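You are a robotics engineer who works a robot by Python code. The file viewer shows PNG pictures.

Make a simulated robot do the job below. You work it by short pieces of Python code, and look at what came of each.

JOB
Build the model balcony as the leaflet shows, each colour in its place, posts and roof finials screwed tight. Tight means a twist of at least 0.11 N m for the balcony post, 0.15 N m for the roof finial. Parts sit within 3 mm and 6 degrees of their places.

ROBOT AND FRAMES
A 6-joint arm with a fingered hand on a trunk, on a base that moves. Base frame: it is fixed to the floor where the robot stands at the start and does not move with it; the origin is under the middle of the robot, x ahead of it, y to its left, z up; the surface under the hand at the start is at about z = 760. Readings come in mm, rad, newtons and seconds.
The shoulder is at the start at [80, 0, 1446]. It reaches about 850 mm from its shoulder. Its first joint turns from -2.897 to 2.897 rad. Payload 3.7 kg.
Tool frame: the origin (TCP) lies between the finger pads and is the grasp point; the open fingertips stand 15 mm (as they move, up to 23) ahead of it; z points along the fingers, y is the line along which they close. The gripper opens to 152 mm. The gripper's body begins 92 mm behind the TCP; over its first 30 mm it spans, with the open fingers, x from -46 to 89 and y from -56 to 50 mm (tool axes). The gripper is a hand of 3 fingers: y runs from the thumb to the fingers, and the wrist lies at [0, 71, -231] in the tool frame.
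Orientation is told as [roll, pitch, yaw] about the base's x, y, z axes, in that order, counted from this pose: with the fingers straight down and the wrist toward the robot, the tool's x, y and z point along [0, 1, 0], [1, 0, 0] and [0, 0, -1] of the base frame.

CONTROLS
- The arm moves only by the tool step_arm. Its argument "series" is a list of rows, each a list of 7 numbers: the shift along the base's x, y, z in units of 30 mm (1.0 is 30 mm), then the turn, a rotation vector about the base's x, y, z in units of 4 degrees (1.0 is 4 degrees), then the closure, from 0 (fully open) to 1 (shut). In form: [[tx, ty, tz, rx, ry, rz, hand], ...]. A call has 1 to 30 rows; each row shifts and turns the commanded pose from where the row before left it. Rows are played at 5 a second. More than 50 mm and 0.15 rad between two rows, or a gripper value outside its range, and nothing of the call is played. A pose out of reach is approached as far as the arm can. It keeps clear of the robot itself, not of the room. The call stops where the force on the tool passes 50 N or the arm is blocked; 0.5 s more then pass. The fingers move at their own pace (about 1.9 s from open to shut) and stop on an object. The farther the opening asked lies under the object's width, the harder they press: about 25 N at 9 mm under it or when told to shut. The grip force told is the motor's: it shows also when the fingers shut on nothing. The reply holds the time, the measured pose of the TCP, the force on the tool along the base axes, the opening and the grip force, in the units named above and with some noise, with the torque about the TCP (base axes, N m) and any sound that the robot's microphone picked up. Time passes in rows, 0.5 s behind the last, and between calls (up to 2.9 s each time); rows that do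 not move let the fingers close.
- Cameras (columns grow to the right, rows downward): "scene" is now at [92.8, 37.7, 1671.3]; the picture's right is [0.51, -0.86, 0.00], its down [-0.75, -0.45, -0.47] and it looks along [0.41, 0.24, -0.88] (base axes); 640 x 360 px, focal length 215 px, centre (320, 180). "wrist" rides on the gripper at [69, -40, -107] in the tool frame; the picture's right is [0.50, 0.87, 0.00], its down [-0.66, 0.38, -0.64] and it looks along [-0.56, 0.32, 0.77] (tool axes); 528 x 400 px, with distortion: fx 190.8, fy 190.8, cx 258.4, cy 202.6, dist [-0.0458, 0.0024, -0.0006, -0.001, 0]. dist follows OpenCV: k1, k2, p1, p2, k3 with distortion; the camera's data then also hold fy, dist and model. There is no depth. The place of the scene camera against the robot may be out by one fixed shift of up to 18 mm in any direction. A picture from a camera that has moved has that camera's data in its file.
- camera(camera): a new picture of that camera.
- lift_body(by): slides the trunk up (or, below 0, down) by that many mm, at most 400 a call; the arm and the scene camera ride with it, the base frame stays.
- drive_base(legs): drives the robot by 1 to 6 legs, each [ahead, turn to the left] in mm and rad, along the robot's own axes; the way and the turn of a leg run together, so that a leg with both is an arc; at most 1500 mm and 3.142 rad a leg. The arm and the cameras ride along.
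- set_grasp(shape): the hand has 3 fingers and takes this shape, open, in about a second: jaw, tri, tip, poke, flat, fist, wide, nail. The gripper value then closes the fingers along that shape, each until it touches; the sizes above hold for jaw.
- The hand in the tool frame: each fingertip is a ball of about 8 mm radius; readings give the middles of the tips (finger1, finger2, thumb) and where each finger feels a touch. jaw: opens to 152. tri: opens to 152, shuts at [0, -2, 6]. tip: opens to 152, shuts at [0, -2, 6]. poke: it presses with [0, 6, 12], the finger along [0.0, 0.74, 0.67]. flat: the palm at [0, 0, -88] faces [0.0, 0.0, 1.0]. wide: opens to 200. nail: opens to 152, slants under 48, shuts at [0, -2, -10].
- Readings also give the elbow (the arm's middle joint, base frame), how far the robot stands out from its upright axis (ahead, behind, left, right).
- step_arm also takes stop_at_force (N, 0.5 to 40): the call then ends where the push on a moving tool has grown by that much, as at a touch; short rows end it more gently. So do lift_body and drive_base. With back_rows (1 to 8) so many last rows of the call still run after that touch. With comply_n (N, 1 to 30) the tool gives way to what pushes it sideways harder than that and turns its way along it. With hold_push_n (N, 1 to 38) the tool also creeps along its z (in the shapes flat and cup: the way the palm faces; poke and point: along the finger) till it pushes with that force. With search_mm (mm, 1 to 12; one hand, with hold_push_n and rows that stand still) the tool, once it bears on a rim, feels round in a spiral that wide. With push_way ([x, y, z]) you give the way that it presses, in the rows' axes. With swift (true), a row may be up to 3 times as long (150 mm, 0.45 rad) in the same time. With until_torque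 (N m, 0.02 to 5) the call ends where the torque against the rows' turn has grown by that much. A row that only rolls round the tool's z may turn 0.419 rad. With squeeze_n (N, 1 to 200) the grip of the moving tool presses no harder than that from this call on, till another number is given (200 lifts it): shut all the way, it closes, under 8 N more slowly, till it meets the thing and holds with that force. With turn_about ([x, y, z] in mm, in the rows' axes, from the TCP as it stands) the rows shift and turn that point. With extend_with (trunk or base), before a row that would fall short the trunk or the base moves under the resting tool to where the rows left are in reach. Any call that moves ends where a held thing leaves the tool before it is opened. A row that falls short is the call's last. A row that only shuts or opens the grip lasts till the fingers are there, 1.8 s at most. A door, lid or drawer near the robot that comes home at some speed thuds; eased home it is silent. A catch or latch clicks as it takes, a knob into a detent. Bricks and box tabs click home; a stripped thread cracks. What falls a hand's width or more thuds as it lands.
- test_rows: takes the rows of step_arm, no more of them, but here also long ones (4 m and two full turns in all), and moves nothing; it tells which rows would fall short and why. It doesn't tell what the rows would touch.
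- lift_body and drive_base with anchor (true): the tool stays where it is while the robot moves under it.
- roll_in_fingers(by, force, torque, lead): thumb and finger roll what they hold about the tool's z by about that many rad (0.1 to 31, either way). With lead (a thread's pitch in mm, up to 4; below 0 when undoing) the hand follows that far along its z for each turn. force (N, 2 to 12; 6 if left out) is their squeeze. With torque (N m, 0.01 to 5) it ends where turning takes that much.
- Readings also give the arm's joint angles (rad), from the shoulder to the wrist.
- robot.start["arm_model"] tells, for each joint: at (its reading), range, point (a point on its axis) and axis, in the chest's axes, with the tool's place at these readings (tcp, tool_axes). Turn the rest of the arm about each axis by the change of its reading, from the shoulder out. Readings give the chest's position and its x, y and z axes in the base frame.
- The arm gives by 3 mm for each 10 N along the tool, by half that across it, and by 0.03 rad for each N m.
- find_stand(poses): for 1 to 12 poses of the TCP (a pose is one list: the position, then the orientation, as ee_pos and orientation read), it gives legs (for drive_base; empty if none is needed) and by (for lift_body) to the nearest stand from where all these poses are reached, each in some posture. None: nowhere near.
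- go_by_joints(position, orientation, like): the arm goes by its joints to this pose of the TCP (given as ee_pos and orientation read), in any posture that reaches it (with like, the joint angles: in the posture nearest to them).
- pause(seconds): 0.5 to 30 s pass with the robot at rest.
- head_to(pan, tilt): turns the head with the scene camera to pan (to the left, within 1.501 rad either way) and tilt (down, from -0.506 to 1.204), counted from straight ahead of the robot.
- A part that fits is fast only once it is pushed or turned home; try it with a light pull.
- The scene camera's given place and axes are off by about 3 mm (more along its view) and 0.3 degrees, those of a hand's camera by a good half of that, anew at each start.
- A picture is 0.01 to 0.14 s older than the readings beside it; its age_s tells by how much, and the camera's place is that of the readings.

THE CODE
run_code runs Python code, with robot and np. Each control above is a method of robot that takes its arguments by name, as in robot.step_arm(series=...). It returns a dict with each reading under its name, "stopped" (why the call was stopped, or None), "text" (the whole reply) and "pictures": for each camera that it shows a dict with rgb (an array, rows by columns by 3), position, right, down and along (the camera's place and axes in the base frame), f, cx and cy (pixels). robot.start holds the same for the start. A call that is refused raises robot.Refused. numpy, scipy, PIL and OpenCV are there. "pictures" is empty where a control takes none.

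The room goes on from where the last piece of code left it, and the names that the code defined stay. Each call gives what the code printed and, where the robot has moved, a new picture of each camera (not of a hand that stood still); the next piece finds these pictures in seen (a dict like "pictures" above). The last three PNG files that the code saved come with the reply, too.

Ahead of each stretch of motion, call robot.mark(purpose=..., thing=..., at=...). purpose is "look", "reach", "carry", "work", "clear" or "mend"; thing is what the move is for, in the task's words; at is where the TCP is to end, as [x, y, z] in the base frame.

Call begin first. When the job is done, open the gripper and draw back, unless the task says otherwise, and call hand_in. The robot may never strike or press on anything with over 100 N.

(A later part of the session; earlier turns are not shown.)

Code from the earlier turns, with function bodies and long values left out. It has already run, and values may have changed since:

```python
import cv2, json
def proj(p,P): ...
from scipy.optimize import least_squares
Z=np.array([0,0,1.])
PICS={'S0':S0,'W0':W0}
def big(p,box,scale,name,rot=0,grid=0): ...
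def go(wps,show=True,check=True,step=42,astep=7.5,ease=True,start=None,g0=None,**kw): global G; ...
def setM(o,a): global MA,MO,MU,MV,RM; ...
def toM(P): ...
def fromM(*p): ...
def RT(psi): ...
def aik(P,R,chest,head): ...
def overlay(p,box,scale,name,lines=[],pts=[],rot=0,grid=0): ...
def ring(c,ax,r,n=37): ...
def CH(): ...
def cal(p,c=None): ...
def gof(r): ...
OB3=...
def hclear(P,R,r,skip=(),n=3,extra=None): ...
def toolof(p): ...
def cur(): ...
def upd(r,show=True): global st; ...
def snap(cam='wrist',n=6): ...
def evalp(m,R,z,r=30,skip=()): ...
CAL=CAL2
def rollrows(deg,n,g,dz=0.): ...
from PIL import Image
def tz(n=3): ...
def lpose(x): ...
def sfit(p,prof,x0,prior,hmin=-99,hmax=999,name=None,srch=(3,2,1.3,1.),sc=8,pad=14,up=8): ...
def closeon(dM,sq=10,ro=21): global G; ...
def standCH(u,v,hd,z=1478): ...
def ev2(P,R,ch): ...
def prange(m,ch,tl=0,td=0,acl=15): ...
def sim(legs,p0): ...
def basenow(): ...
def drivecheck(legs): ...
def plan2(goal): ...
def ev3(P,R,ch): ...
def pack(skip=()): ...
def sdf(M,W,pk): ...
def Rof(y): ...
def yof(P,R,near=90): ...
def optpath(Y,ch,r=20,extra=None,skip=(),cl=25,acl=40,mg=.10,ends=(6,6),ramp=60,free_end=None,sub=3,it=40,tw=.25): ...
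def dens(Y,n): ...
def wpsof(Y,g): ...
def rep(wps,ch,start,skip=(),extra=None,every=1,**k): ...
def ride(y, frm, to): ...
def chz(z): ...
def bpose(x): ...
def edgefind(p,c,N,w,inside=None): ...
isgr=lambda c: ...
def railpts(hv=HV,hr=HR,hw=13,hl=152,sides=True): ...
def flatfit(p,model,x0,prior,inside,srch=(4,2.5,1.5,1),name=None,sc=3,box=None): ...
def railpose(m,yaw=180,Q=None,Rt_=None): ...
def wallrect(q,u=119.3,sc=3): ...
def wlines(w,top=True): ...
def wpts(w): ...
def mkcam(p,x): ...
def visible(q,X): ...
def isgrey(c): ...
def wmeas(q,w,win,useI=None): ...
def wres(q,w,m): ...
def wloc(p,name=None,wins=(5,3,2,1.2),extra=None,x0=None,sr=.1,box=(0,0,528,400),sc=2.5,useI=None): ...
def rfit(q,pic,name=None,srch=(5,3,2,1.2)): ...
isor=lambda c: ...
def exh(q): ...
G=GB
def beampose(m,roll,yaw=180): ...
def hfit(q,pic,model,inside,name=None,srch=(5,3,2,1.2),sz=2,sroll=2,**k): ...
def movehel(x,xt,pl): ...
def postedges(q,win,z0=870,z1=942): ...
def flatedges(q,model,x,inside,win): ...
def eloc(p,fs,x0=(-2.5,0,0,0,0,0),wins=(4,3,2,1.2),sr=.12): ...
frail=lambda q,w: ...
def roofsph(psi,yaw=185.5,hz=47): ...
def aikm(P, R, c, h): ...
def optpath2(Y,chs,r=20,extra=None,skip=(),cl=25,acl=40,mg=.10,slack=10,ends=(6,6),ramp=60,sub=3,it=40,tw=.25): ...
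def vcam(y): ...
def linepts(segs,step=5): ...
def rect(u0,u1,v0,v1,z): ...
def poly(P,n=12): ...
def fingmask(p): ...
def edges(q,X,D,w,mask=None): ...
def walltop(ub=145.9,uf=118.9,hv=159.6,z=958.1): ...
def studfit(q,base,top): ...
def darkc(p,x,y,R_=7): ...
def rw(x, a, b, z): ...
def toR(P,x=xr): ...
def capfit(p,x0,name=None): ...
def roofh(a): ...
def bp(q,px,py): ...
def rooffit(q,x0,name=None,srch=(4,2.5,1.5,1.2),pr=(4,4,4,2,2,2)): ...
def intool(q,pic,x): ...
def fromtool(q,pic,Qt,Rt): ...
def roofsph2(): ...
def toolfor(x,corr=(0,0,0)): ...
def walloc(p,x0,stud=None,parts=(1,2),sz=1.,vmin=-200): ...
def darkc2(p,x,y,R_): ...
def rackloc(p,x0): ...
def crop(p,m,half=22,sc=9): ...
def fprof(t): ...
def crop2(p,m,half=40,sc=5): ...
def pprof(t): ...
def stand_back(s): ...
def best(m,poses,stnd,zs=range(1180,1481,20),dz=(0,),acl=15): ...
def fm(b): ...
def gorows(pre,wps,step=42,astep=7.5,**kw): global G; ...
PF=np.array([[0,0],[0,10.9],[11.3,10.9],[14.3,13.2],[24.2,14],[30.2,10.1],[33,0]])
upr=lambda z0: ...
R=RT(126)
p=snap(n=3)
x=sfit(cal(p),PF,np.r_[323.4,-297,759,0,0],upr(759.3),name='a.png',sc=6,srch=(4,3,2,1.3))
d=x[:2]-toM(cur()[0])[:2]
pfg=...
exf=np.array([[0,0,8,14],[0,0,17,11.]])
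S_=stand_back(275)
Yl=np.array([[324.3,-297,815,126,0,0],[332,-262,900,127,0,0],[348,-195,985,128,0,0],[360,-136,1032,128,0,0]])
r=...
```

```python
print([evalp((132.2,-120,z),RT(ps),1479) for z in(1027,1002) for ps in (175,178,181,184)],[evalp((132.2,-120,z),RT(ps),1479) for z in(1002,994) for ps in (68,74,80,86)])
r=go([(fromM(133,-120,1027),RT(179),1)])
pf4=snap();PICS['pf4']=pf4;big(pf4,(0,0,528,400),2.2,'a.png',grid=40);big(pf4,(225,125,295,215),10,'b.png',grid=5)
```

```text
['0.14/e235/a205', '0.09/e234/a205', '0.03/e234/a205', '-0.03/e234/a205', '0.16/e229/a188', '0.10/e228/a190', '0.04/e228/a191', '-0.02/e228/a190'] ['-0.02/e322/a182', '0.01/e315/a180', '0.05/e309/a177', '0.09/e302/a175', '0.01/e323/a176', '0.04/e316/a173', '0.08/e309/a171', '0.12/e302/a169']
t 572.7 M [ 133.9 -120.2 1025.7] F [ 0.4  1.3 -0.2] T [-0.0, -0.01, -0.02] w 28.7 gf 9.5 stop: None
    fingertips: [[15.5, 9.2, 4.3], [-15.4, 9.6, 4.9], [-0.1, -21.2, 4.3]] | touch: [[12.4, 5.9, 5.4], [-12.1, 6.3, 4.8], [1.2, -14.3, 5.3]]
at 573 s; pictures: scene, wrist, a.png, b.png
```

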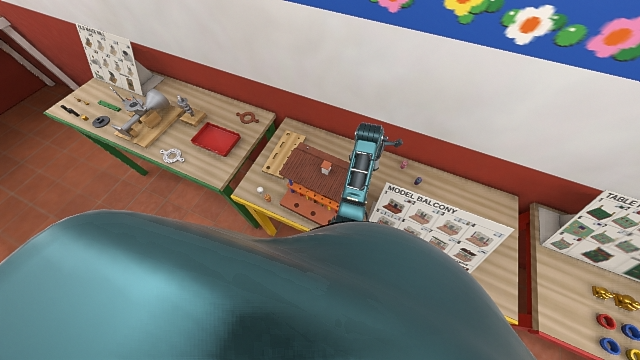

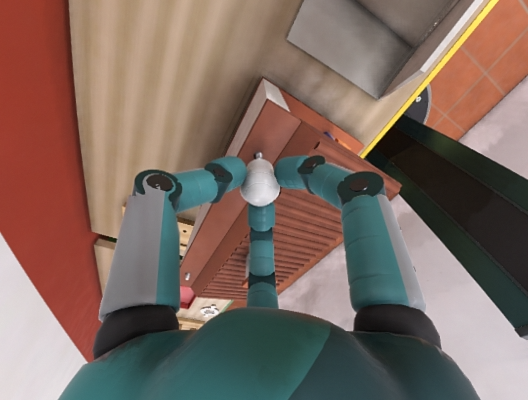

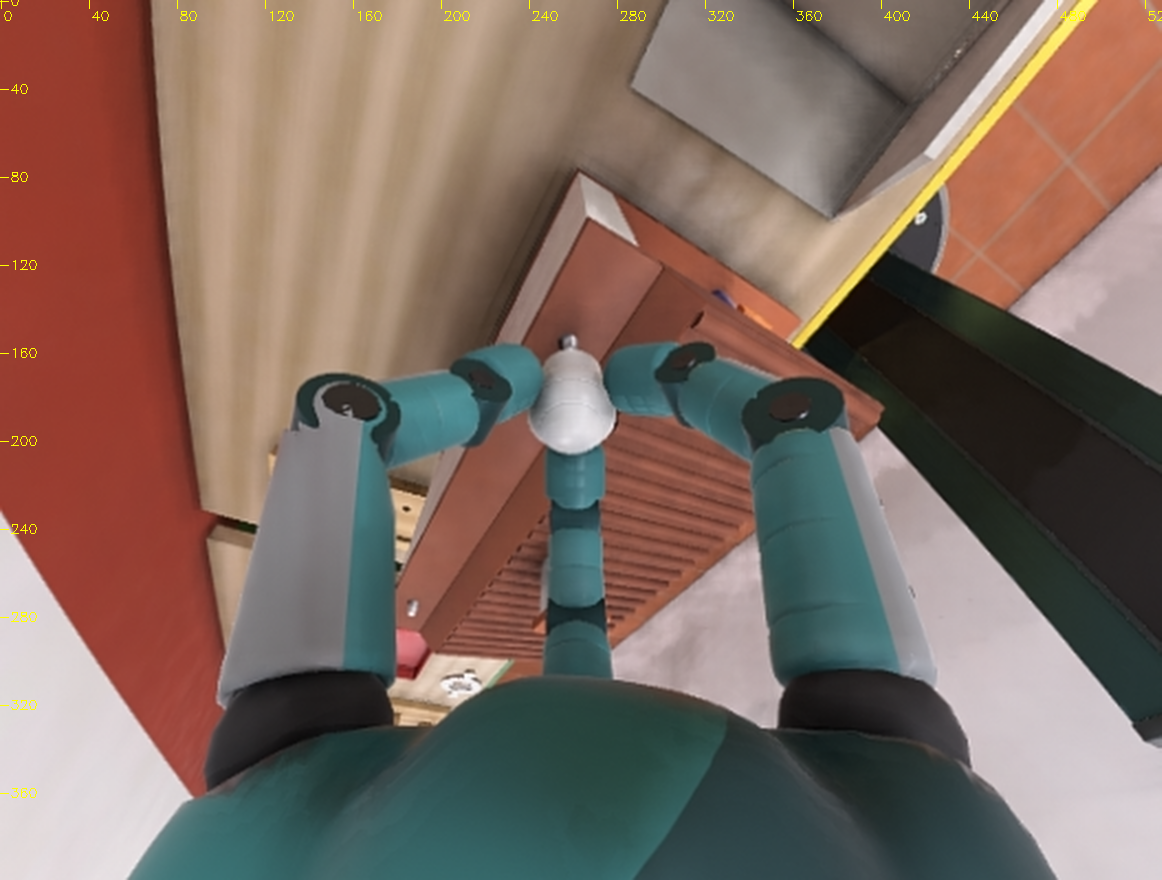

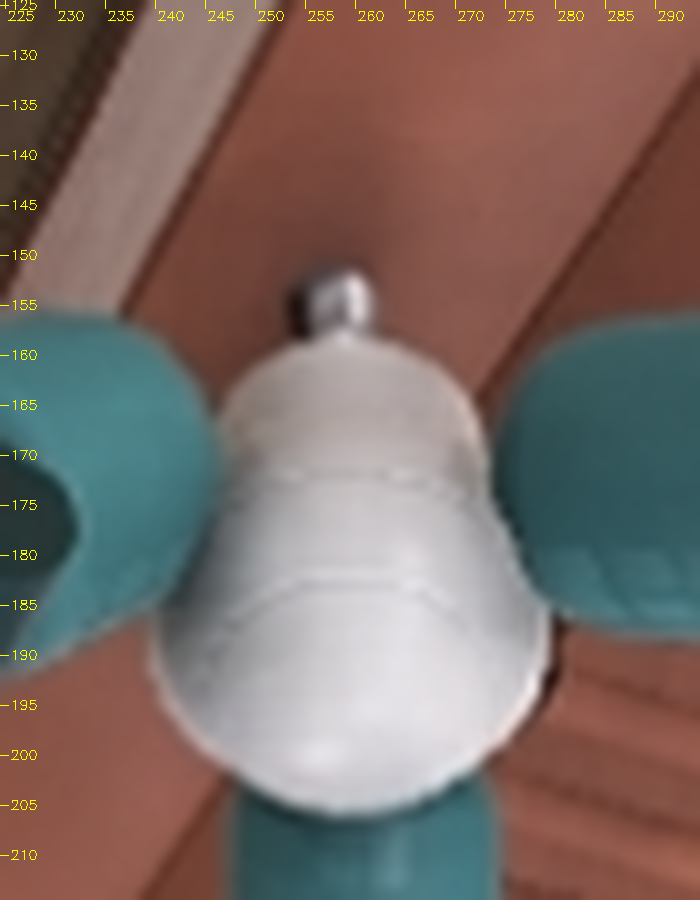

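```python
XROOF=np.array([64.6,0.4,967.3,-.14,0,0])
def roofedges():
    B,Rr=bpose(XROOF);Q=[];D=[];K=[]
    for b in np.arange(-160,161,4.):Q.append([84.65,b,0]);D.append([0,1,0]);K.append(1)
    for a in np.arange(55,82,2.):Q+=[[a,165.3,0],[a,-165.3,0]];D+=[[-1,0,0],[1,0,0]];K+=[2,3]
    return B+np.array(Q)@Rr.T,np.array(D,float)@Rr.T,np.array(K)
def roofloc(p,x0,pts=(),skipk=()):
    x=np.array(x0,float);X,D,K=roofedges();mk=fingmask(p);mk[150:215,232:288]=True
    for w in (3,2,1.2):
        tg,N,ok=edges(mkcam(p,x),X,D,w,mk);ok&=~np.isin(K,skipk)
        def f(x):
            q=mkcam(p,x);return np.r_[((proj(q,X[ok])-tg[ok])*N[ok]).sum(1)/2.,np.concatenate([(proj(q,fromM(m))[0]-px)/s_ for m,px,s_ in pts]) if pts else [],(x[:3]-x0[:3])/[4,4,1.2],x[3:6]/[.15,.15,.15]]
        o=least_squares(f,x,loss='soft_l1',f_scale=1);x=o.x
    print('corr',np.round(x,2).tolist(),{int(k):(int((K[ok]==k).sum()),round(float(o.fun[:ok.sum()][K[ok]==k].mean()*2),2)) for k in np.unique(K[ok])},np.round(o.fun[ok.sum():],1).tolist(),'sd',np.round(np.sqrt(np.diag(np.linalg.inv(o.jac.T@o.jac))),2).tolist())
    q=mkcam(p,x);q['corr']=x[:3];q['x']=x;return q
SL=[ring(fromM(132.2,s,z),Z,3) for s in(120,-120) for z in(967.3,976)]
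qf=roofloc(pf4,np.array([-1,0,-.7,0,0,0]),[((132.2,-120,967.3),(258.2,154.9),.3)])
X,D,K=roofedges();overlay(qf,(225,90,310,215),8,'a.png',SL+[X[K==k] for k in(1,3)],grid=5);overlay(qf,(170,255,205,295),16,'b.png',SL+[X[K==k] for k in(1,2)],grid=5)
P,R=toolof(pf4);hp=lambda x:np.r_[(x[2]-toM(P)[2]-qf['corr'][2]+26)/.8,x[3]/.035,x[4]/.035]
xf=sfit(qf,PF,np.r_[toM(P)+qf['corr']-[0,0,26],0,0],hp,name='c.png',sc=7,srch=(4,3,2,1.3));print(toM(P)+qf['corr'])
```

```text
corr [-1.96, 0.1, -1.45, 0.03, 0.05, -0.04] {1: (43, 0.31), 2: (6, 0.27), 3: (14, -0.06)} [-1.2, -0.4, -0.2, 0.0, -0.6, 0.2, 0.3, -0.3] sd [0.63, 0.55, 1.05, 0.14, 0.15, 0.14]
foot [ 131.9 -121.9  998. ] lean [-2.3  4.5] n 126 / 142 rms px 0.43 sd [0.18, 0.23, 0.59, 0.76, 1.04] prior [-0.4, -1.2, 2.2]
[ 132.  -120.1 1024.3]
at 573 s; pictures: a.png, b.png, c.png
```

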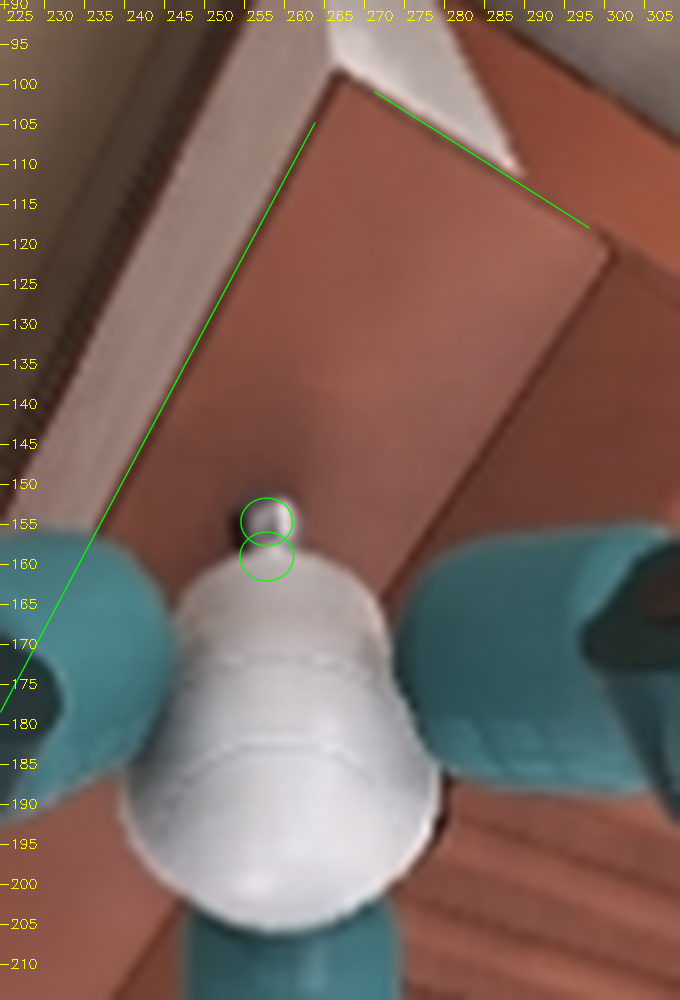

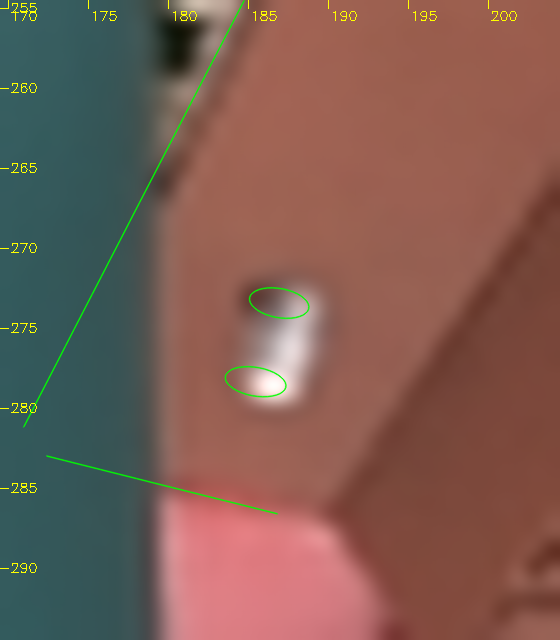

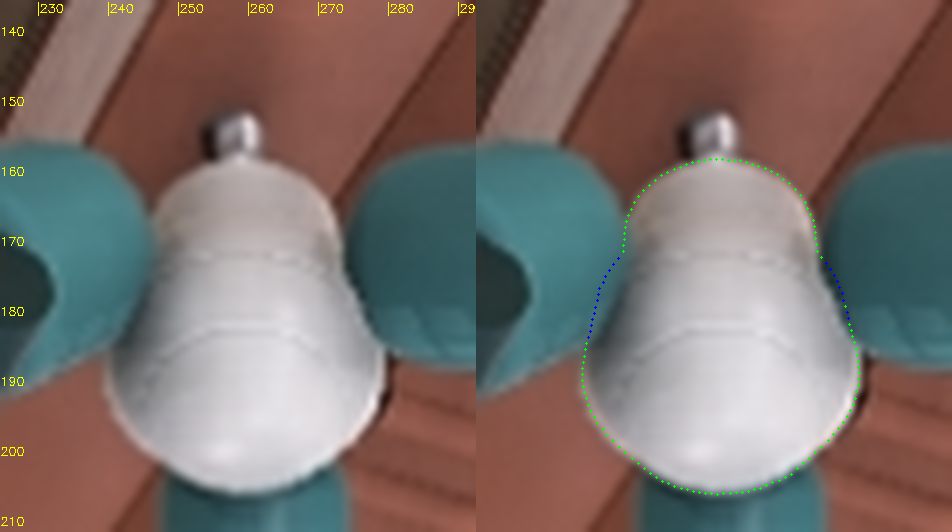

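```python
print(CAL)
def roofedges(cam=None):
    B,Rr=bpose(XROOF);Q=[];D=[];K=[];c=Rr.T@(cam-B)
    for b in np.arange(-160,161,4.):Q.append([84.65,b,-9 if c[0]>84.65 else 0]);D.append([0,1,0]);K.append(1)
    for a in np.arange(55,82,2.):Q+=[[a,165.3,-9 if c[1]>165.3 else 0],[a,-165.3,-9 if c[1]<-165.3 else 0]];D+=[[-1,0,0],[1,0,0]];K+=[2,3]
    return B+np.array(Q)@Rr.T,np.array(D,float)@Rr.T,np.array(K)
def roofloc(p,x0,pts=(),skipk=()):
    x=np.array(x0,float);X,D,K=roofedges(p['position']);mk=fingmask(p);mk[150:215,232:288]=True
    for w in (3,2,1.2):
        tg,N,ok=edges(mkcam(p,x),X,D,w,mk);ok&=~np.isin(K,skipk)
        def f(x):
            q=mkcam(p,x);return np.r_[((proj(q,X[ok])-tg[ok])*N[ok]).sum(1)/2.,np.concatenate([(proj(q,fromM(m))[0]-px)/s_ for m,px,s_ in pts]) if pts else [],(x[:3]-x0[:3])/[4,4,1.2],x[3:6]/[.15,.15,.15]]
        o=least_squares(f,x,loss='soft_l1',f_scale=1);x=o.x
    print('corr',np.round(x,2).tolist(),{int(k):(int((K[ok]==k).sum()),round(float(o.fun[:ok.sum()][K[ok]==k].mean()*2),2)) for k in np.unique(K[ok])},np.round(o.fun[ok.sum():],1).tolist(),'sd',np.round(np.sqrt(np.diag(np.linalg.inv(o.jac.T@o.jac))),2).tolist())
    q=mkcam(p,x);q['corr']=x[:3];q['x']=x;return q
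qf=roofloc(pf4,np.array([-1,0,-.7,0,0,0]),[((132.2,-120,967.3),(258.2,154.9),.3),((132.2,120,976),(186.2,278.5),.4)],skipk=(2,))
for p in (pfg,pf4):
    q=mkcam(p,np.zeros(6));P,R=toolof(p)
    for sl in (.002,.03):
        x=sfit(q,PF*[1,1]+np.c_[np.zeros(7),[0,.2,.2,.2,.2,.2,0]],np.r_[toM(P)-[0,0,26],0,0],lambda x:np.r_[(x[2]-toM(P)[2]+26)/.5,x[3]/sl,x[4]/sl],srch=(4,3,2,1.3));B,Rr=lpose(x);print('   foot in tool',R.T@(B-P),'h20',R.T@(B+20*Rr[:,2]-P))
print(toM(toolof(pf4)[0])+qf['corr'])
```

```text
[-1.9 -2.1  1.  -0.1 -0.   0.2]
corr [-1.43, -0.36, -0.62, 0.05, 0.0, 0.05] {1: (46, -0.02), 3: (10, -0.54)} [-0.1, 0.7, -0.1, -0.5, -0.1, -0.1, 0.1, 0.4, 0.0, 0.4] sd [0.57, 0.51, 0.84, 0.14, 0.13, 0.13]
foot [ 323.2 -297.8  759.7] lean [0.1 0. ] n 118 / 142 rms px 0.30 sd [0.12, 0.22, 0.32, 0.22, 0.11] prior [0.7, 0.9, 0.0]
   foot in tool [ 1.1  0.4 25.7] h20 [1.1 0.4 5.7]
foot [ 323.  -297.6  759.1] lean [1.5 1.1] n 122 / 142 rms px 0.32 sd [0.14, 0.22, 0.45, 0.5, 0.81] prior [-0.6, 0.9, 0.6]
   foot in tool [ 1.1  0.6 26.3] h20 [0.5 0.6 6.3]
foot [ 134.  -121.8 1001. ] lean [0. 0.] n 111 / 142 rms px 0.34 sd [0.16, 0.23, 0.36, 0.11, 0.14] prior [2.5, 0.1, 0.4]
   foot in tool [ 1.5 -0.1 24.8] h20 [ 1.6 -0.1  4.8]
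foot [ 133.7 -121.5  999.3] lean [-1.3  3.1] n 122 / 143 rms px 0.42 sd [0.19, 0.24, 0.6, 0.76, 0.98] prior [-0.9, -0.8, 1.8]
   foot in tool [ 1.2  0.2 26.4] h20 [0.2 0.7 6.5]
[ 132.5 -120.6 1025.1]
at 573 s; pictures: none, as the robot has not moved
```

```python
rows=[[*(RM@np.array([0,1.6,-4.])/30).tolist(),0,0,0,1]]+[[0,0,-4.5/30,0,0,0,1]]*3+[[0,0,-2.4/30,0,0,0,1]]*7
r=upd(robot.step_arm(series=rows,stop_at_force=3))
pf5=snap();PICS['pf5']=pf5;big(pf5,(215,110,310,225),8,'a.png',grid=5)
qf5=roofloc(pf5,qf['x'],skipk=(2,3));P=toolof(pf5)[0]
x=sfit(qf5,PF+np.c_[np.zeros(7),[0,.2,.2,.2,.2,.2,0]],np.r_[toM(P)+qf5['corr']+[0,-1.5,-26],0,0],lambda x:np.r_[(x[2]-toM(P)[2]-qf5['corr'][2]+26)/.7,x[3]/.02,x[4]/.02],srch=(4,3,2,1.3))
```

```text
t 575.3 M [ 132.1 -119.7  998.1] F [ 0.6 -0.4  0.5] T [0.01, -0.0, -0.01] w 28.0 gf 10.0 stop: stopped in row 10: the force on the tool changed by as much as was asked; the commanded pose now lies on the row's line, as far along as the tool got
    fingertips: [[15.5, 9.2, 4.3], [-17.2, 10.0, 5.7], [-0.1, -21.2, 4.3]] | touch: [[12.2, 5.9, 5.1], [-11.6, 5.6, 5.4], [-0.4, -14.7, 4.9]] | stopped in row 10: the force on the tool changed by as much as was asked; the commanded pose now lies on the row's line, as far along as the tool got
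corr [-0.27, -0.36, -0.63, 0.0, -0.01, 0.01] {1: (41, -0.02)} [0.3, -0.0, -0.0, 0.0, -0.1, 0.1] sd [0.61, 4.0, 1.2, 0.15, 0.14, 0.14]
foot [ 131.6 -121.1  971.3] lean [-1.   2.1] n 123 / 143 rms px 0.32 sd [0.16, 0.2, 0.46, 0.58, 0.8] prior [-0.2, -0.9, 1.8]
at 575 s; pictures: scene, wrist, a.png
```

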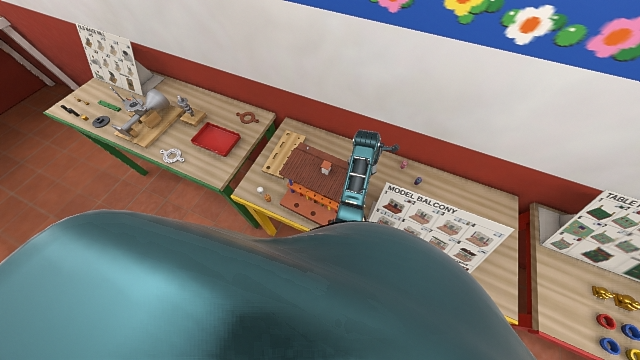

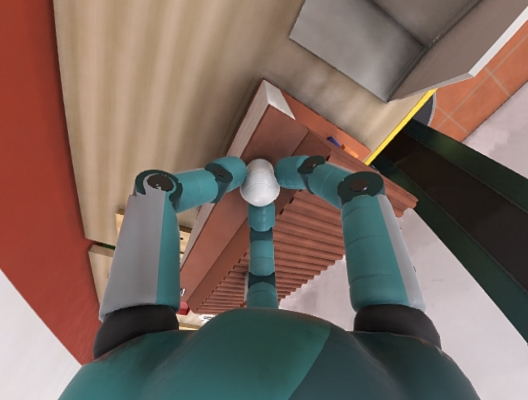

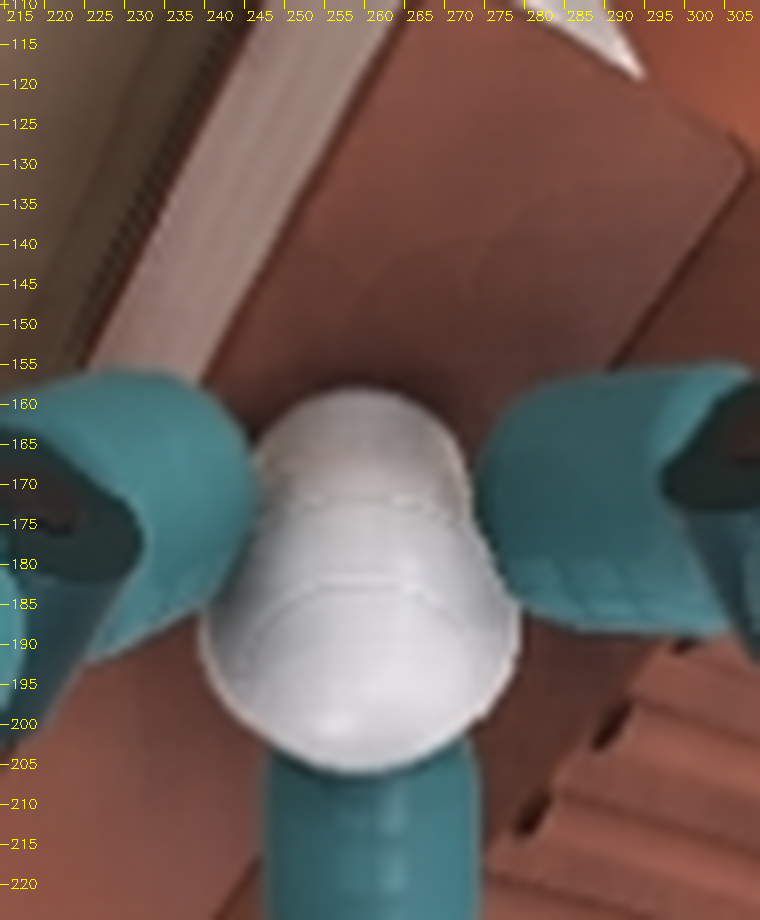

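```python
robot.mark(purpose='work',thing='roof finial',at=fromM(132.2,-120,994).tolist())
R=cur()[1];off=R@np.array([.3,-1.4,0])
r=upd(robot.step_arm(series=rollrows(-99,7,1,-.9),turn_about=off.tolist(),until_torque=.1))
print(np.round(yof(*cur(),near=90),1))
pf6=snap();PICS['pf6']=pf6;big(pf6,(215,110,310,225),8,'a.png',grid=5)
```

```text
t 577.1 M [ 134.  -116.7  998.7] F [-2.9  2.4  0.8] T [0.04, 0.03, 0.01] w 27.6 gf 9.6 stop: None
    fingertips: [[17.1, 9.7, 4.7], [-17.2, 10.0, 5.7], [-0.1, -21.2, 4.3]] | touch: [[12.1, 6.1, 5.0], [-11.9, 6.2, 5.0], [0.2, -14.6, 4.6]]
[ 134.  -116.7  998.7   79.8   -0.    -0.2]
at 577 s; pictures: scene, wrist, a.png
```

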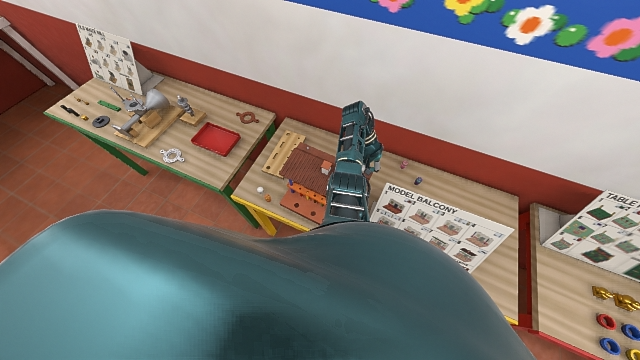

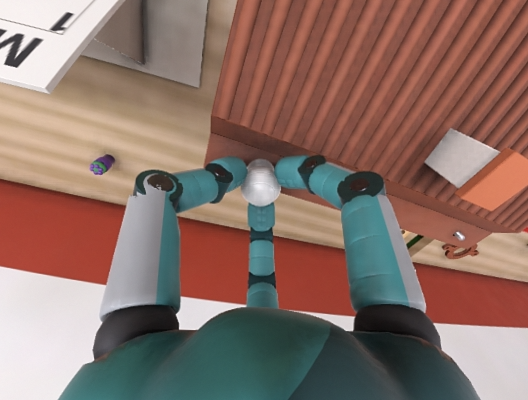

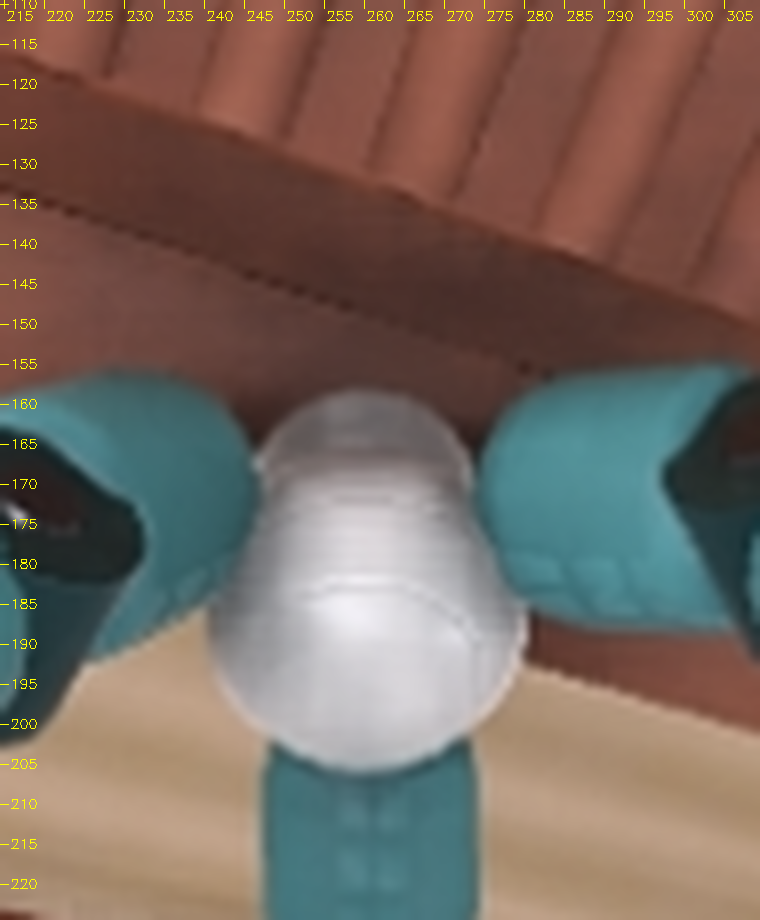

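```python
def stroke2(psi_hi,psi_lo,tq=.09,sq=10,dz=-.2,shift=(0,0,0),ro=26.5,n=6,show=True):
    global G
    g=gof(ro);ps=yof(*cur(),near=(psi_hi+psi_lo)/2)[3];deg=psi_hi-ps;nb=int(np.ceil(abs(deg)/21))
    sh=(RM@np.array(shift,float)/30/nb).tolist()
    rows=[[0,0,0,0,0,0,g]]+[[*sh,0,0,deg/nb/4,g]]*nb+[[0,0,-.02/30,0,0,0,1],[0,0,-.02/30,0,0,0,1]]
    r=upd(robot.step_arm(series=rows,squeeze_n=sq),False);gf=r['grasp_force'];F0=np.array(r['force'])@RM;t0=r['ft_torque'][2];tp=np.array(r['fingertips']);t1=r['time_s']
    if r['stopped']:print('back stroke stopped',r['stopped']);return r
    r=upd(robot.step_arm(series=rollrows(psi_lo-psi_hi,n,1,dz),until_torque=tq),False);G=1
    if show:print('t',t1,r['time_s'],'gf',gf,r['grasp_force'],'rt',np.hypot(tp[:,0],tp[:,1]).round(1).tolist(),'Tz',t0,r['ft_torque'][2],'F',F0.round(1).tolist(),(np.array(r['force'])@RM).round(1).tolist(),'psi %.0f'%yof(*cur(),near=(psi_hi+psi_lo)/2)[3],toM(cur()[0]),r['stopped'],r.get('sound',''))
    return r
r=stroke2(178,79,shift=(-.9,-.8,0))
if not r['stopped']:r=stroke2(178,79)
p=snap(n=3);big(p,(215,110,310,225),8,'a.png',grid=5)
```

```text
t 581.1 582.8 gf 10.1 10.2 rt [19.5, 20.4, 19.6] Tz 0.0 0.05 F [-1.0, -0.1, 1.2] [-1.7, 0.3, 1.0] psi 79 [ 133.8 -119.9  998.3] None 
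t 586.5 588.1 gf 10.4 9.8 rt [19.5, 20.4, 18.7] Tz -0.01 -0.03 F [-0.2, 0.2, -0.6] [-1.4, -1.7, -0.1] psi 79 [ 133.6 -120.1  997.3] None
at 588 s; pictures: scene, wrist, a.png
```

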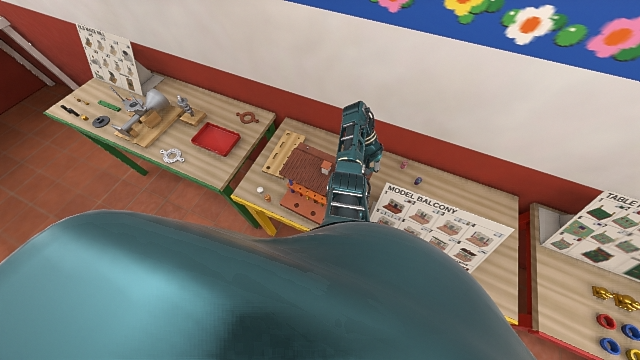

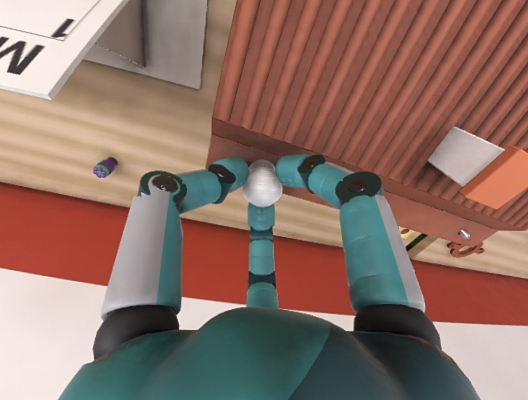

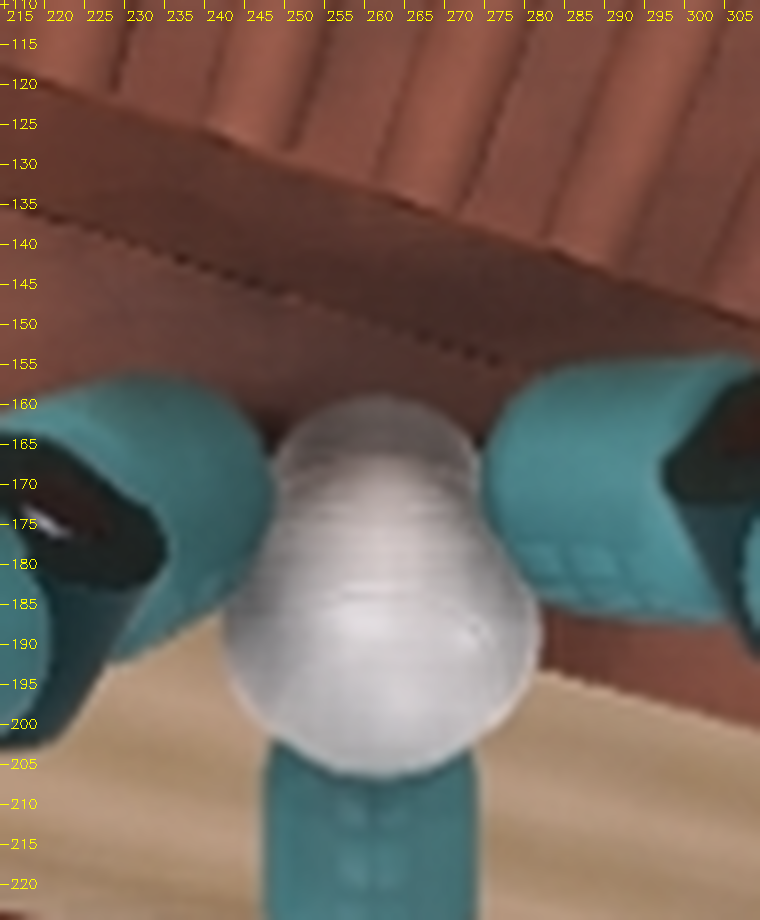

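```python
pA=p
for i in range(7):
    r=stroke2(178,79)
    if r['stopped'] or r['ft_torque'][2]>.08:break
p=snap(n=4);pB=p
a=np.hstack([cv2.resize(x_['rgb'][110:225,215:310],None,fx=6,fy=6,interpolation=cv2.INTER_LANCZOS4) for x_ in(pA,pB)]);Image.fromarray(a).save('a.png')
```

```text
t 591.7 593.4 gf 6.8 10.6 rt [19.5, 20.4, 19.9] Tz 0.01 0.01 F [-0.1, -1.2, -1.0] [-2.4, -0.5, 0.5] psi 79 [ 133.1 -118.5  998.4] None 
t 597.1 598.8 gf 6.8 10.0 rt [20.5, 20.4, 18.6] Tz -0.04 0.06 F [-1.4, -0.5, 0.9] [0.2, -2.6, 0.5] psi 79 [ 133.8 -119.8  997.5] None 
t 602.5 604.7 gf 7.7 7.7 rt [20.7, 20.4, 18.6] Tz -0.01 0.01 F [-0.7, 0.3, 0.7] [-1.6, -2.0, 2.3] psi 79 [ 135.4 -119.3  997.5] None 
t 609.1 610.9 gf 6.9 10.3 rt [20.7, 20.4, 18.7] Tz 0.03 -0.01 F [1.5, -0.6, -0.2] [-0.4, -2.1, -1.0] psi 79 [ 134.3 -120.4  997.3] None 
t 614.6 616.3 gf 7.8 10.1 rt [19.4, 20.7, 19.0] Tz -0.02 0.03 F [-0.5, -0.5, -0.1] [-2.2, -1.0, 0.4] psi 79 [ 133.3 -119.9  997.7] None 
t 619.8 621.4 gf 10.0 10.4 rt [21.0, 19.8, 19.0] Tz -0.03 0.04 F [0.1, 0.7, -0.2] [-2.2, -2.2, 1.2] psi 79 [ 134.8 -120.9  997.4] None 
t 625.2 626.8 gf 9.5 10.2 rt [19.4, 19.8, 18.9] Tz -0.01 0.02 F [0.1, -0.1, -0.5] [-0.3, -0.3, 0.4] psi 79 [ 134.6 -119.6  997. ] None
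at 627 s; pictures: scene, wrist, a.png
```

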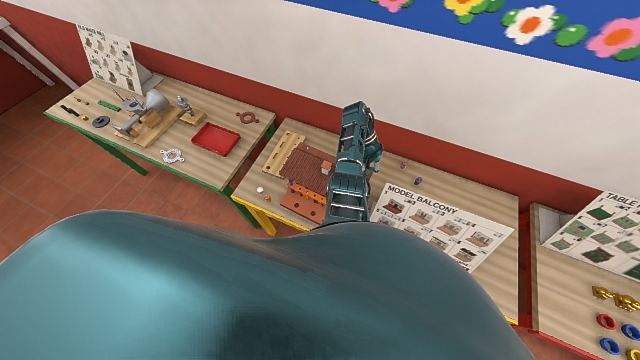

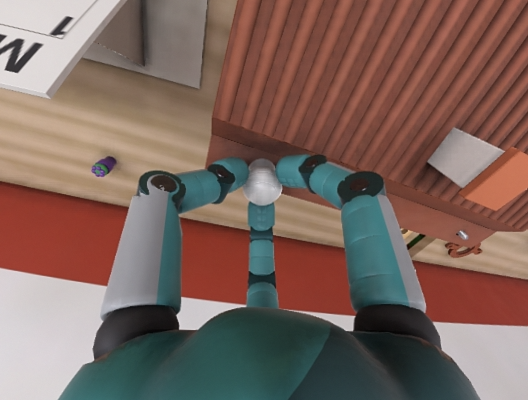

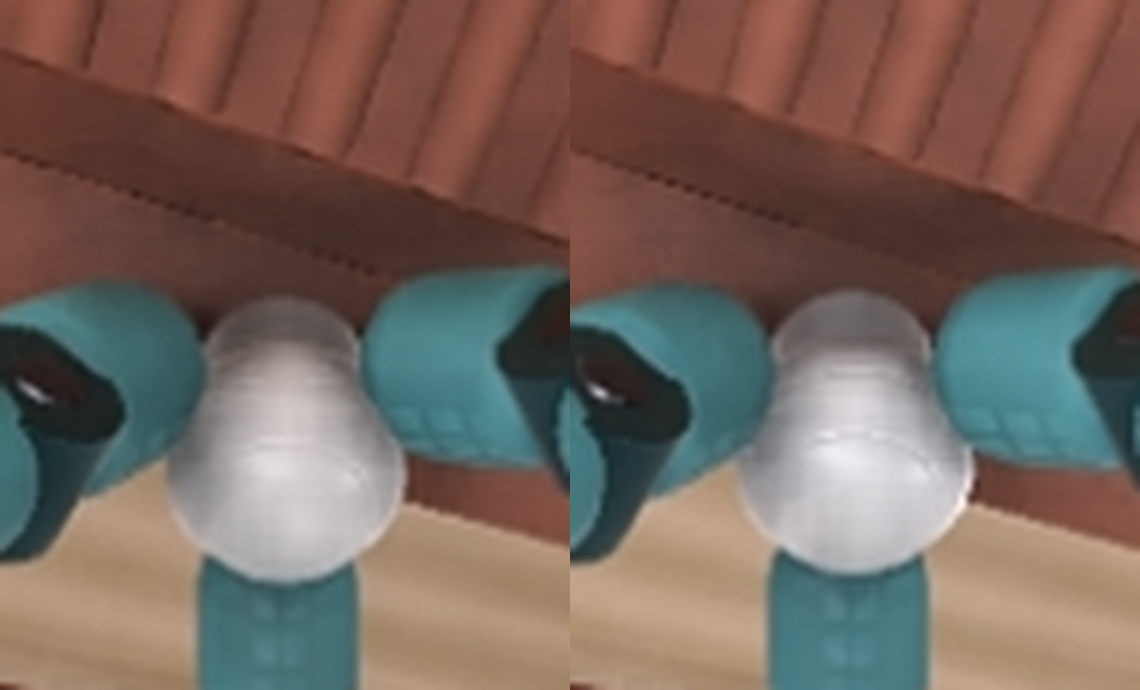

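```python
for i in range(8):
    r=stroke2(178,79,dz=-.35 if toM(cur()[0])[2]>995.6 else 0)
    if r['stopped'] or r['ft_torque'][2]>.08:break
p=snap(n=4);pC=p
a=np.hstack([cv2.resize(x_['rgb'][110:225,215:310],None,fx=6,fy=6,interpolation=cv2.INTER_LANCZOS4) for x_ in(pB,pC)]);Image.fromarray(a).save('a.png')
```

```text
t 630.5 632.3 gf 9.5 10.2 rt [19.4, 19.8, 19.0] Tz 0.0 0.01 F [0.2, -0.2, 0.0] [0.6, -1.1, -0.4] psi 79 [ 134.1 -120.2  998.1] None 
t 636.1 638.0 gf 7.5 8.7 rt [21.0, 19.8, 19.0] Tz 0.03 0.04 F [-0.0, -0.4, -0.1] [-0.8, -0.8, 0.6] psi 79 [ 131.9 -119.8  995.8] None 
t 641.7 643.3 gf 10.2 9.7 rt [21.0, 19.8, 19.0] Tz 0.05 0.05 F [-0.0, -0.4, -0.7] [1.0, -1.1, -0.1] psi 79 [ 134.7 -119.1  996.1] None 
t 647.6 649.5 gf 10.6 10.5 rt [19.5, 19.8, 19.0] Tz 0.01 0.03 F [-0.6, -0.7, 0.2] [-0.3, -0.2, 0.5] psi 79 [ 134.1 -119.   995.7] None 
t 653.1 654.8 gf 6.6 10.0 rt [20.6, 20.6, 19.0] Tz 0.02 0.08 F [-0.8, -0.7, -0.1] [-0.9, -1.3, -0.4] psi 79 [ 134.2 -119.4  994.6] None 
t 658.5 659.9 gf 7.0 9.9 rt [19.1, 20.5, 19.0] Tz 0.0 -0.09 F [0.0, -1.6, 0.0] [-0.5, -0.2, 0.1] psi 128 [ 133.4 -120.6  995.3] stopped in row 4: the torque grew by the amount asked; the commanded pose is now the measured one
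at 660 s; pictures: scene, wrist, a.png
```

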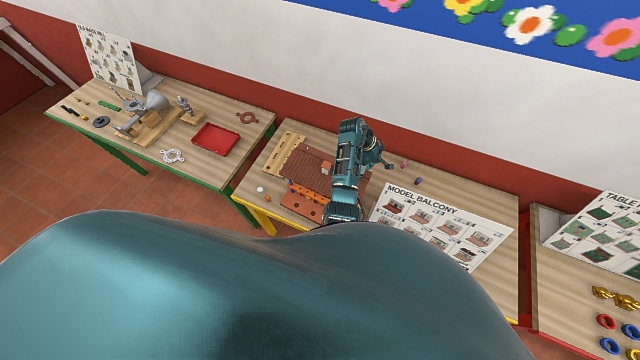

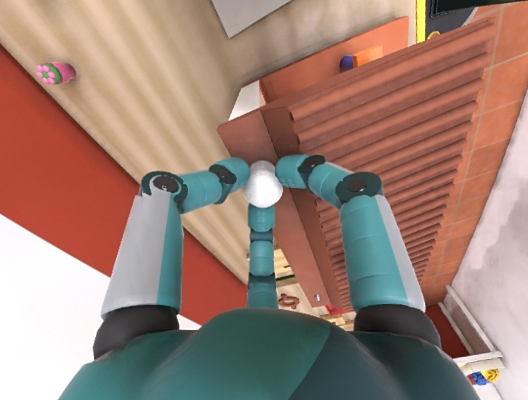

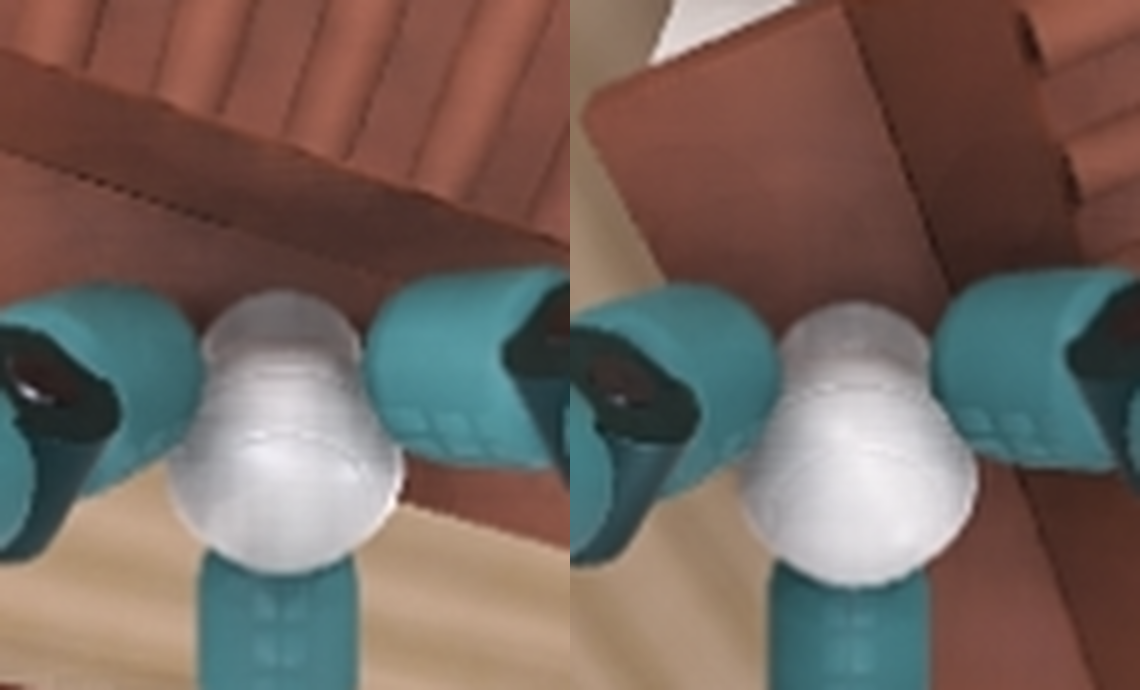

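```python
def tighten(deg,n,tq,sq=None,tail=2):
    kw={} if sq is None else {'squeeze_n':sq}
    r=upd(robot.step_arm(series=rollrows(-deg,n,1,0)+[[0,0,0,0,0,0,1]]*tail,until_torque=tq,**kw),False)
    print('t',r['time_s'],'gf',r['grasp_force'],'T',r['ft_torque'],'F',r['force'],'psi %.1f'%yof(*cur(),near=140)[3],r['stopped'],r.get('sound',''),[l for l in r['text'].split('\n') if 'sound' in l or 'crack' in l]);return r
r=tighten(12,4,.33,sq=18);T=tz(2)
```

```text
t 661.9 gf 17.7 T [0.01, 0.05, 0.27] F [-1.6, -2.1, 0.2] psi 116.6 None  []
[0.23, 0.27] 0.25
at 663 s; pictures: scene, wrist
```

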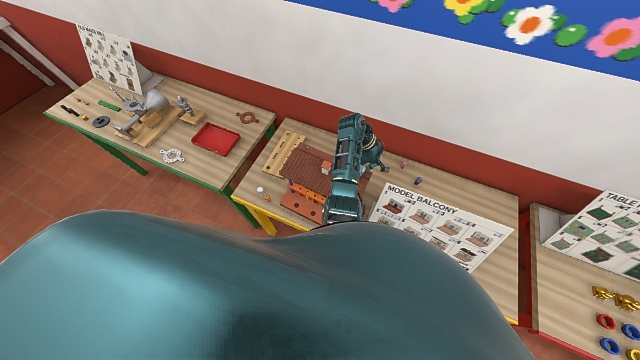

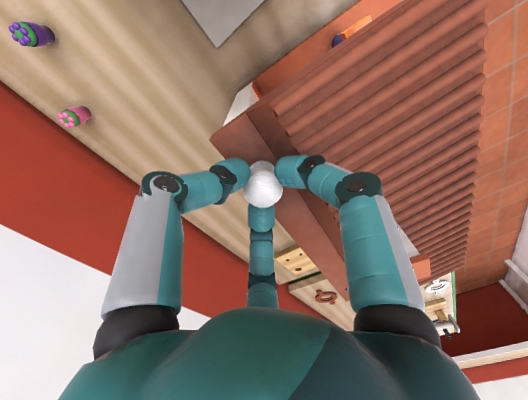

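```python
OB3['finR']=('c',(132.2,-120),14,967,1001);OB3.pop('wsR',None)
def srange(m,ch,mg=.04):
    c,h=ch;ok=[ps for ps in range(20,260,2) if all((lambda o:o[0] is not None and o[1]>=mg)(aik(fromM(m[0],m[1],z),RT(ps),c,h)) for z in(994.5,999))]
    seg=np.split(ok,np.where(np.diff(ok)>2)[0]+1);return [(int(s_[0]),int(s_[-1])) for s_ in seg if len(s_)]
for s in (60,70,80,90,100,110,130):
    S_=stand_back(-s);print(s,np.round(S_),srange((132.2,120),standCH(*S_,z=1478.5)),[ev3(fromM(-61,278,786),RT(230),standCH(*S_,z=z)) for z in(1390,1400,1410,1420)])
```

```text
60 [-358. -198.   -4.] [(112, 208), (228, 258)] ['0.23/e148/l325', '0.12/e151/l335', '-0.07/e156/l350', '   OUT   ']
70 [-348. -199.   -4.] [(108, 210), (228, 258)] ['0.27/e142/l319', '0.17/e145/l328', '0.02/e148/l340', '   OUT   ']
80 [-338. -200.   -4.] [(100, 210), (230, 258)] ['0.30/e137/l313', '0.20/e139/l321', '0.07/e142/l333', '   OUT   ']
90 [-328. -200.   -4.] [(94, 210), (230, 258)] ['0.33/e131/l307', '0.24/e133/l315', '0.12/e136/l325', '-0.09/e140/l343']
100 [-318. -201.   -4.] [(98, 212), (232, 258)] ['0.35/e126/l301', '0.26/e128/l309', '0.15/e130/l319', '-0.01/e133/l333']
110 [-308. -202.   -4.] [(106, 212), (232, 258)] ['0.37/e121/l295', '0.29/e123/l303', '0.18/e124/l313', '0.04/e127/l326']
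130 [-288. -203.   -4.] [(116, 214), (234, 258)] ['0.40/e112/l284', '0.32/e113/l292', '0.23/e114/l301', '0.11/e116/l313']
at 663 s; pictures: none, as the robot has not moved
```

```python
S4=stand_back(-92);bn=basenow();to=(S4[0],S4[1],np.radians(S4[2]))
yh=np.array([-61.3,278.3,910,226,0,0.]);ypre=ride(yh,to,bn);print(np.round(ypre,1),ev3(fromM(ypre[:3]),Rof(ypre),CH()))
y0=yof(*cur(),near=120);print(np.round(y0,1))
Y=[[134,-120,1026,118,0,0],[60,-115,1035,140,0,0],[-50,-40,1010,175,0,0],[-120,120,960,205,0,0],ypre]
Yg=optpath2(dens(Y,8),CH(),r=29,cl=25,acl=35,mg=.09,slack=9,ends=(8,18),it=30,tw=1.0)
print(np.round(Yg).astype(int))
rep(wpsof(Yg,gof(29)),CH(),cur(),every=2,g0=gof(28))
print(hclear(fromM(-61.3,278.3,786),RT(226),29,skip=('fin1','table')))
```

```text
[-153.1  284.5  910.   226.     0.     0. ] 0.48/e127/l409
[ 134.1 -120.5  994.4  116.6   -0.1   -0.1]
cost 7.8 in 19 s, 29 it
[[ 134 -120 1026  118    0    0]
 [  73  -98 1039  135    0    0]
 [  14  -62 1037  152    0    0]
 [ -35  -10 1022  168    0    0]
 [ -75   54  999  183    0    0]
 [-105  126  971  198    0    0]
 [-130  204  941  212    0    0]
 [-153  284  910  226    0    0]]
0 [134, -120, 1021, 118, 0, 0] lim 0.29 dq 0.00 e269 (184, 'chimP') [(10, 'finR', 'f0_2'), (24, 'roofP3', 'f0_2')]
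2 [90, -104, 1039, 131, 0, 0] lim 0.26 dq 0.18 e228 (198, 'chimP') [(25, 'finR', 'f2_2'), (42, 'roofP3', 'f1_2')]
4 [35, -77, 1038, 146, 0, 0] lim 0.27 dq 0.10 e180 (214, 'chimP') [(24, 'chimP', 'f1_2'), (44, 'roofP3', 'f2_2')]
6 [-13, -36, 1030, 160, 0, 0] lim 0.31 dq 0.08 e144 (230, 'chimP') [(35, 'chimP', 'f2_2'), (40, 'roofP2', 'f2_2')]
8 [-55, 19, 1012, 175, 0, 0] lim 0.39 dq 0.09 e123 (240, 'chimP') [(30, 'roofP', 'f2_2'), (42, 'beamP', 'f2_2')]
10 [-89, 85, 988, 189, 0, 0] lim 0.52 dq 0.08 e117 (242, 'roofP') [(28, 'roofP', 'f2_2'), (43, 'beamP', 'f2_2')]
12 [-116, 157, 959, 204, 0, 0] lim 0.57 dq 0.13 e119 (229, 'roofP') [(39, 'roofP', 'f2_1'), (58, 'beamP', 'f2_1')]
14 [-138, 231, 931, 217, 0, 0] lim 0.52 dq 0.18 e123 (217, 'roofP') [(74, 'roofP', 'cam'), (92, 'roofP2', 'cam')]
16 [-153, 284, 910, 226, 0, 0] lim 0.48 dq 0.12 e127 (215, 'roofP') [(105, 'orange', 'f0_2'), (106, 'roofP', 'cam')]
[(13, 'orange', 'f0_1'), (62, 'rack', 'f2_1'), (63, 'base', 'f0_1')]
at 663 s; pictures: none, as the robot has not moved
```

```python
robot.mark(purpose='clear',thing='roof finial',at=fromM(134,-120,1026).tolist())
P,R=cur();g=gof(27)
r=upd(robot.step_arm(series=[[0,0,0,0,0,0,g],[0,0,12/30,0,0,0,g],[0,0,19/30,0,0,0,gof(29)]],squeeze_n=10));G=gof(29)
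pfd=snap();PICS['pfd']=pfd;big(pfd,(200,100,320,220),8,'a.png',grid=10)
robot.mark(purpose='reach',thing='roof finial',at=fromM(-61.3,278.3,786).tolist())
r=go(wpsof(Yg[1:],gof(30)))
if r and not r['stopped']:
    r=upd(robot.drive_base(legs=[[92,0]]));print(np.round(basenow(),3))
    if not r['stopped']:
        r=upd(robot.lift_body(by=-78))
        pg1=snap();PICS['pg1']=pg1;x=sfit(cal(pg1),PF,np.r_[-61.3,278.3,759,0,0],upr(759.3),name='b.png',sc=8,srch=(6,4,3,2,1.3))
```

```text
t 664.8 M [ 133.5 -120.  1025.4] F [-0.7 -0.3 -0.4] T [0.0, 0.0, 0.03] w 43.3 gf 0.1 stop: None
    fingertips: [[25.0, 14.5, 5.7], [-24.8, 13.5, 6.4], [-0.5, -28.8, 5.3]]
t 669.3 M [-153.2  284.6  910.8] F [ 0.1  0.1 -0.4] T [0.01, 0.02, 0.04] w 45.1 gf 0.1 stop: None
    fingertips: [[25.7, 15.0, 5.9], [-26.2, 14.6, 5.5], [-0.1, -30.3, 5.6]]
t 671.0 M [-61.3 279.8 910.2] F [ 0.9  0.9 -0.1] T [0.01, -0.0, 0.03] w 45.1 gf 0.0 stop: None
    fingertips: [[25.7, 15.0, 5.9], [-26.2, 14.6, 5.5], [-0.1, -30.3, 5.6]]
[-323.6 -205.4   -0.1]
t 672.5 M [-62.  279.4 831.9] F [-0.1  0.5  0.6] T [-0.03, -0.02, 0.02] w 45.1 gf 0.1 stop: None
    fingertips: [[25.7, 15.0, 5.9], [-26.2, 14.6, 5.5], [-0.1, -30.3, 5.6]]
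foot [-59.2 280.5 759.6] lean [-0.  -0.1] n 106 / 111 rms px 0.21 sd [0.25, 0.13, 0.5, 0.28, 0.3] prior [0.6, -0.1, -0.3]
at 673 s; pictures: scene, wrist, a.png, b.png
```

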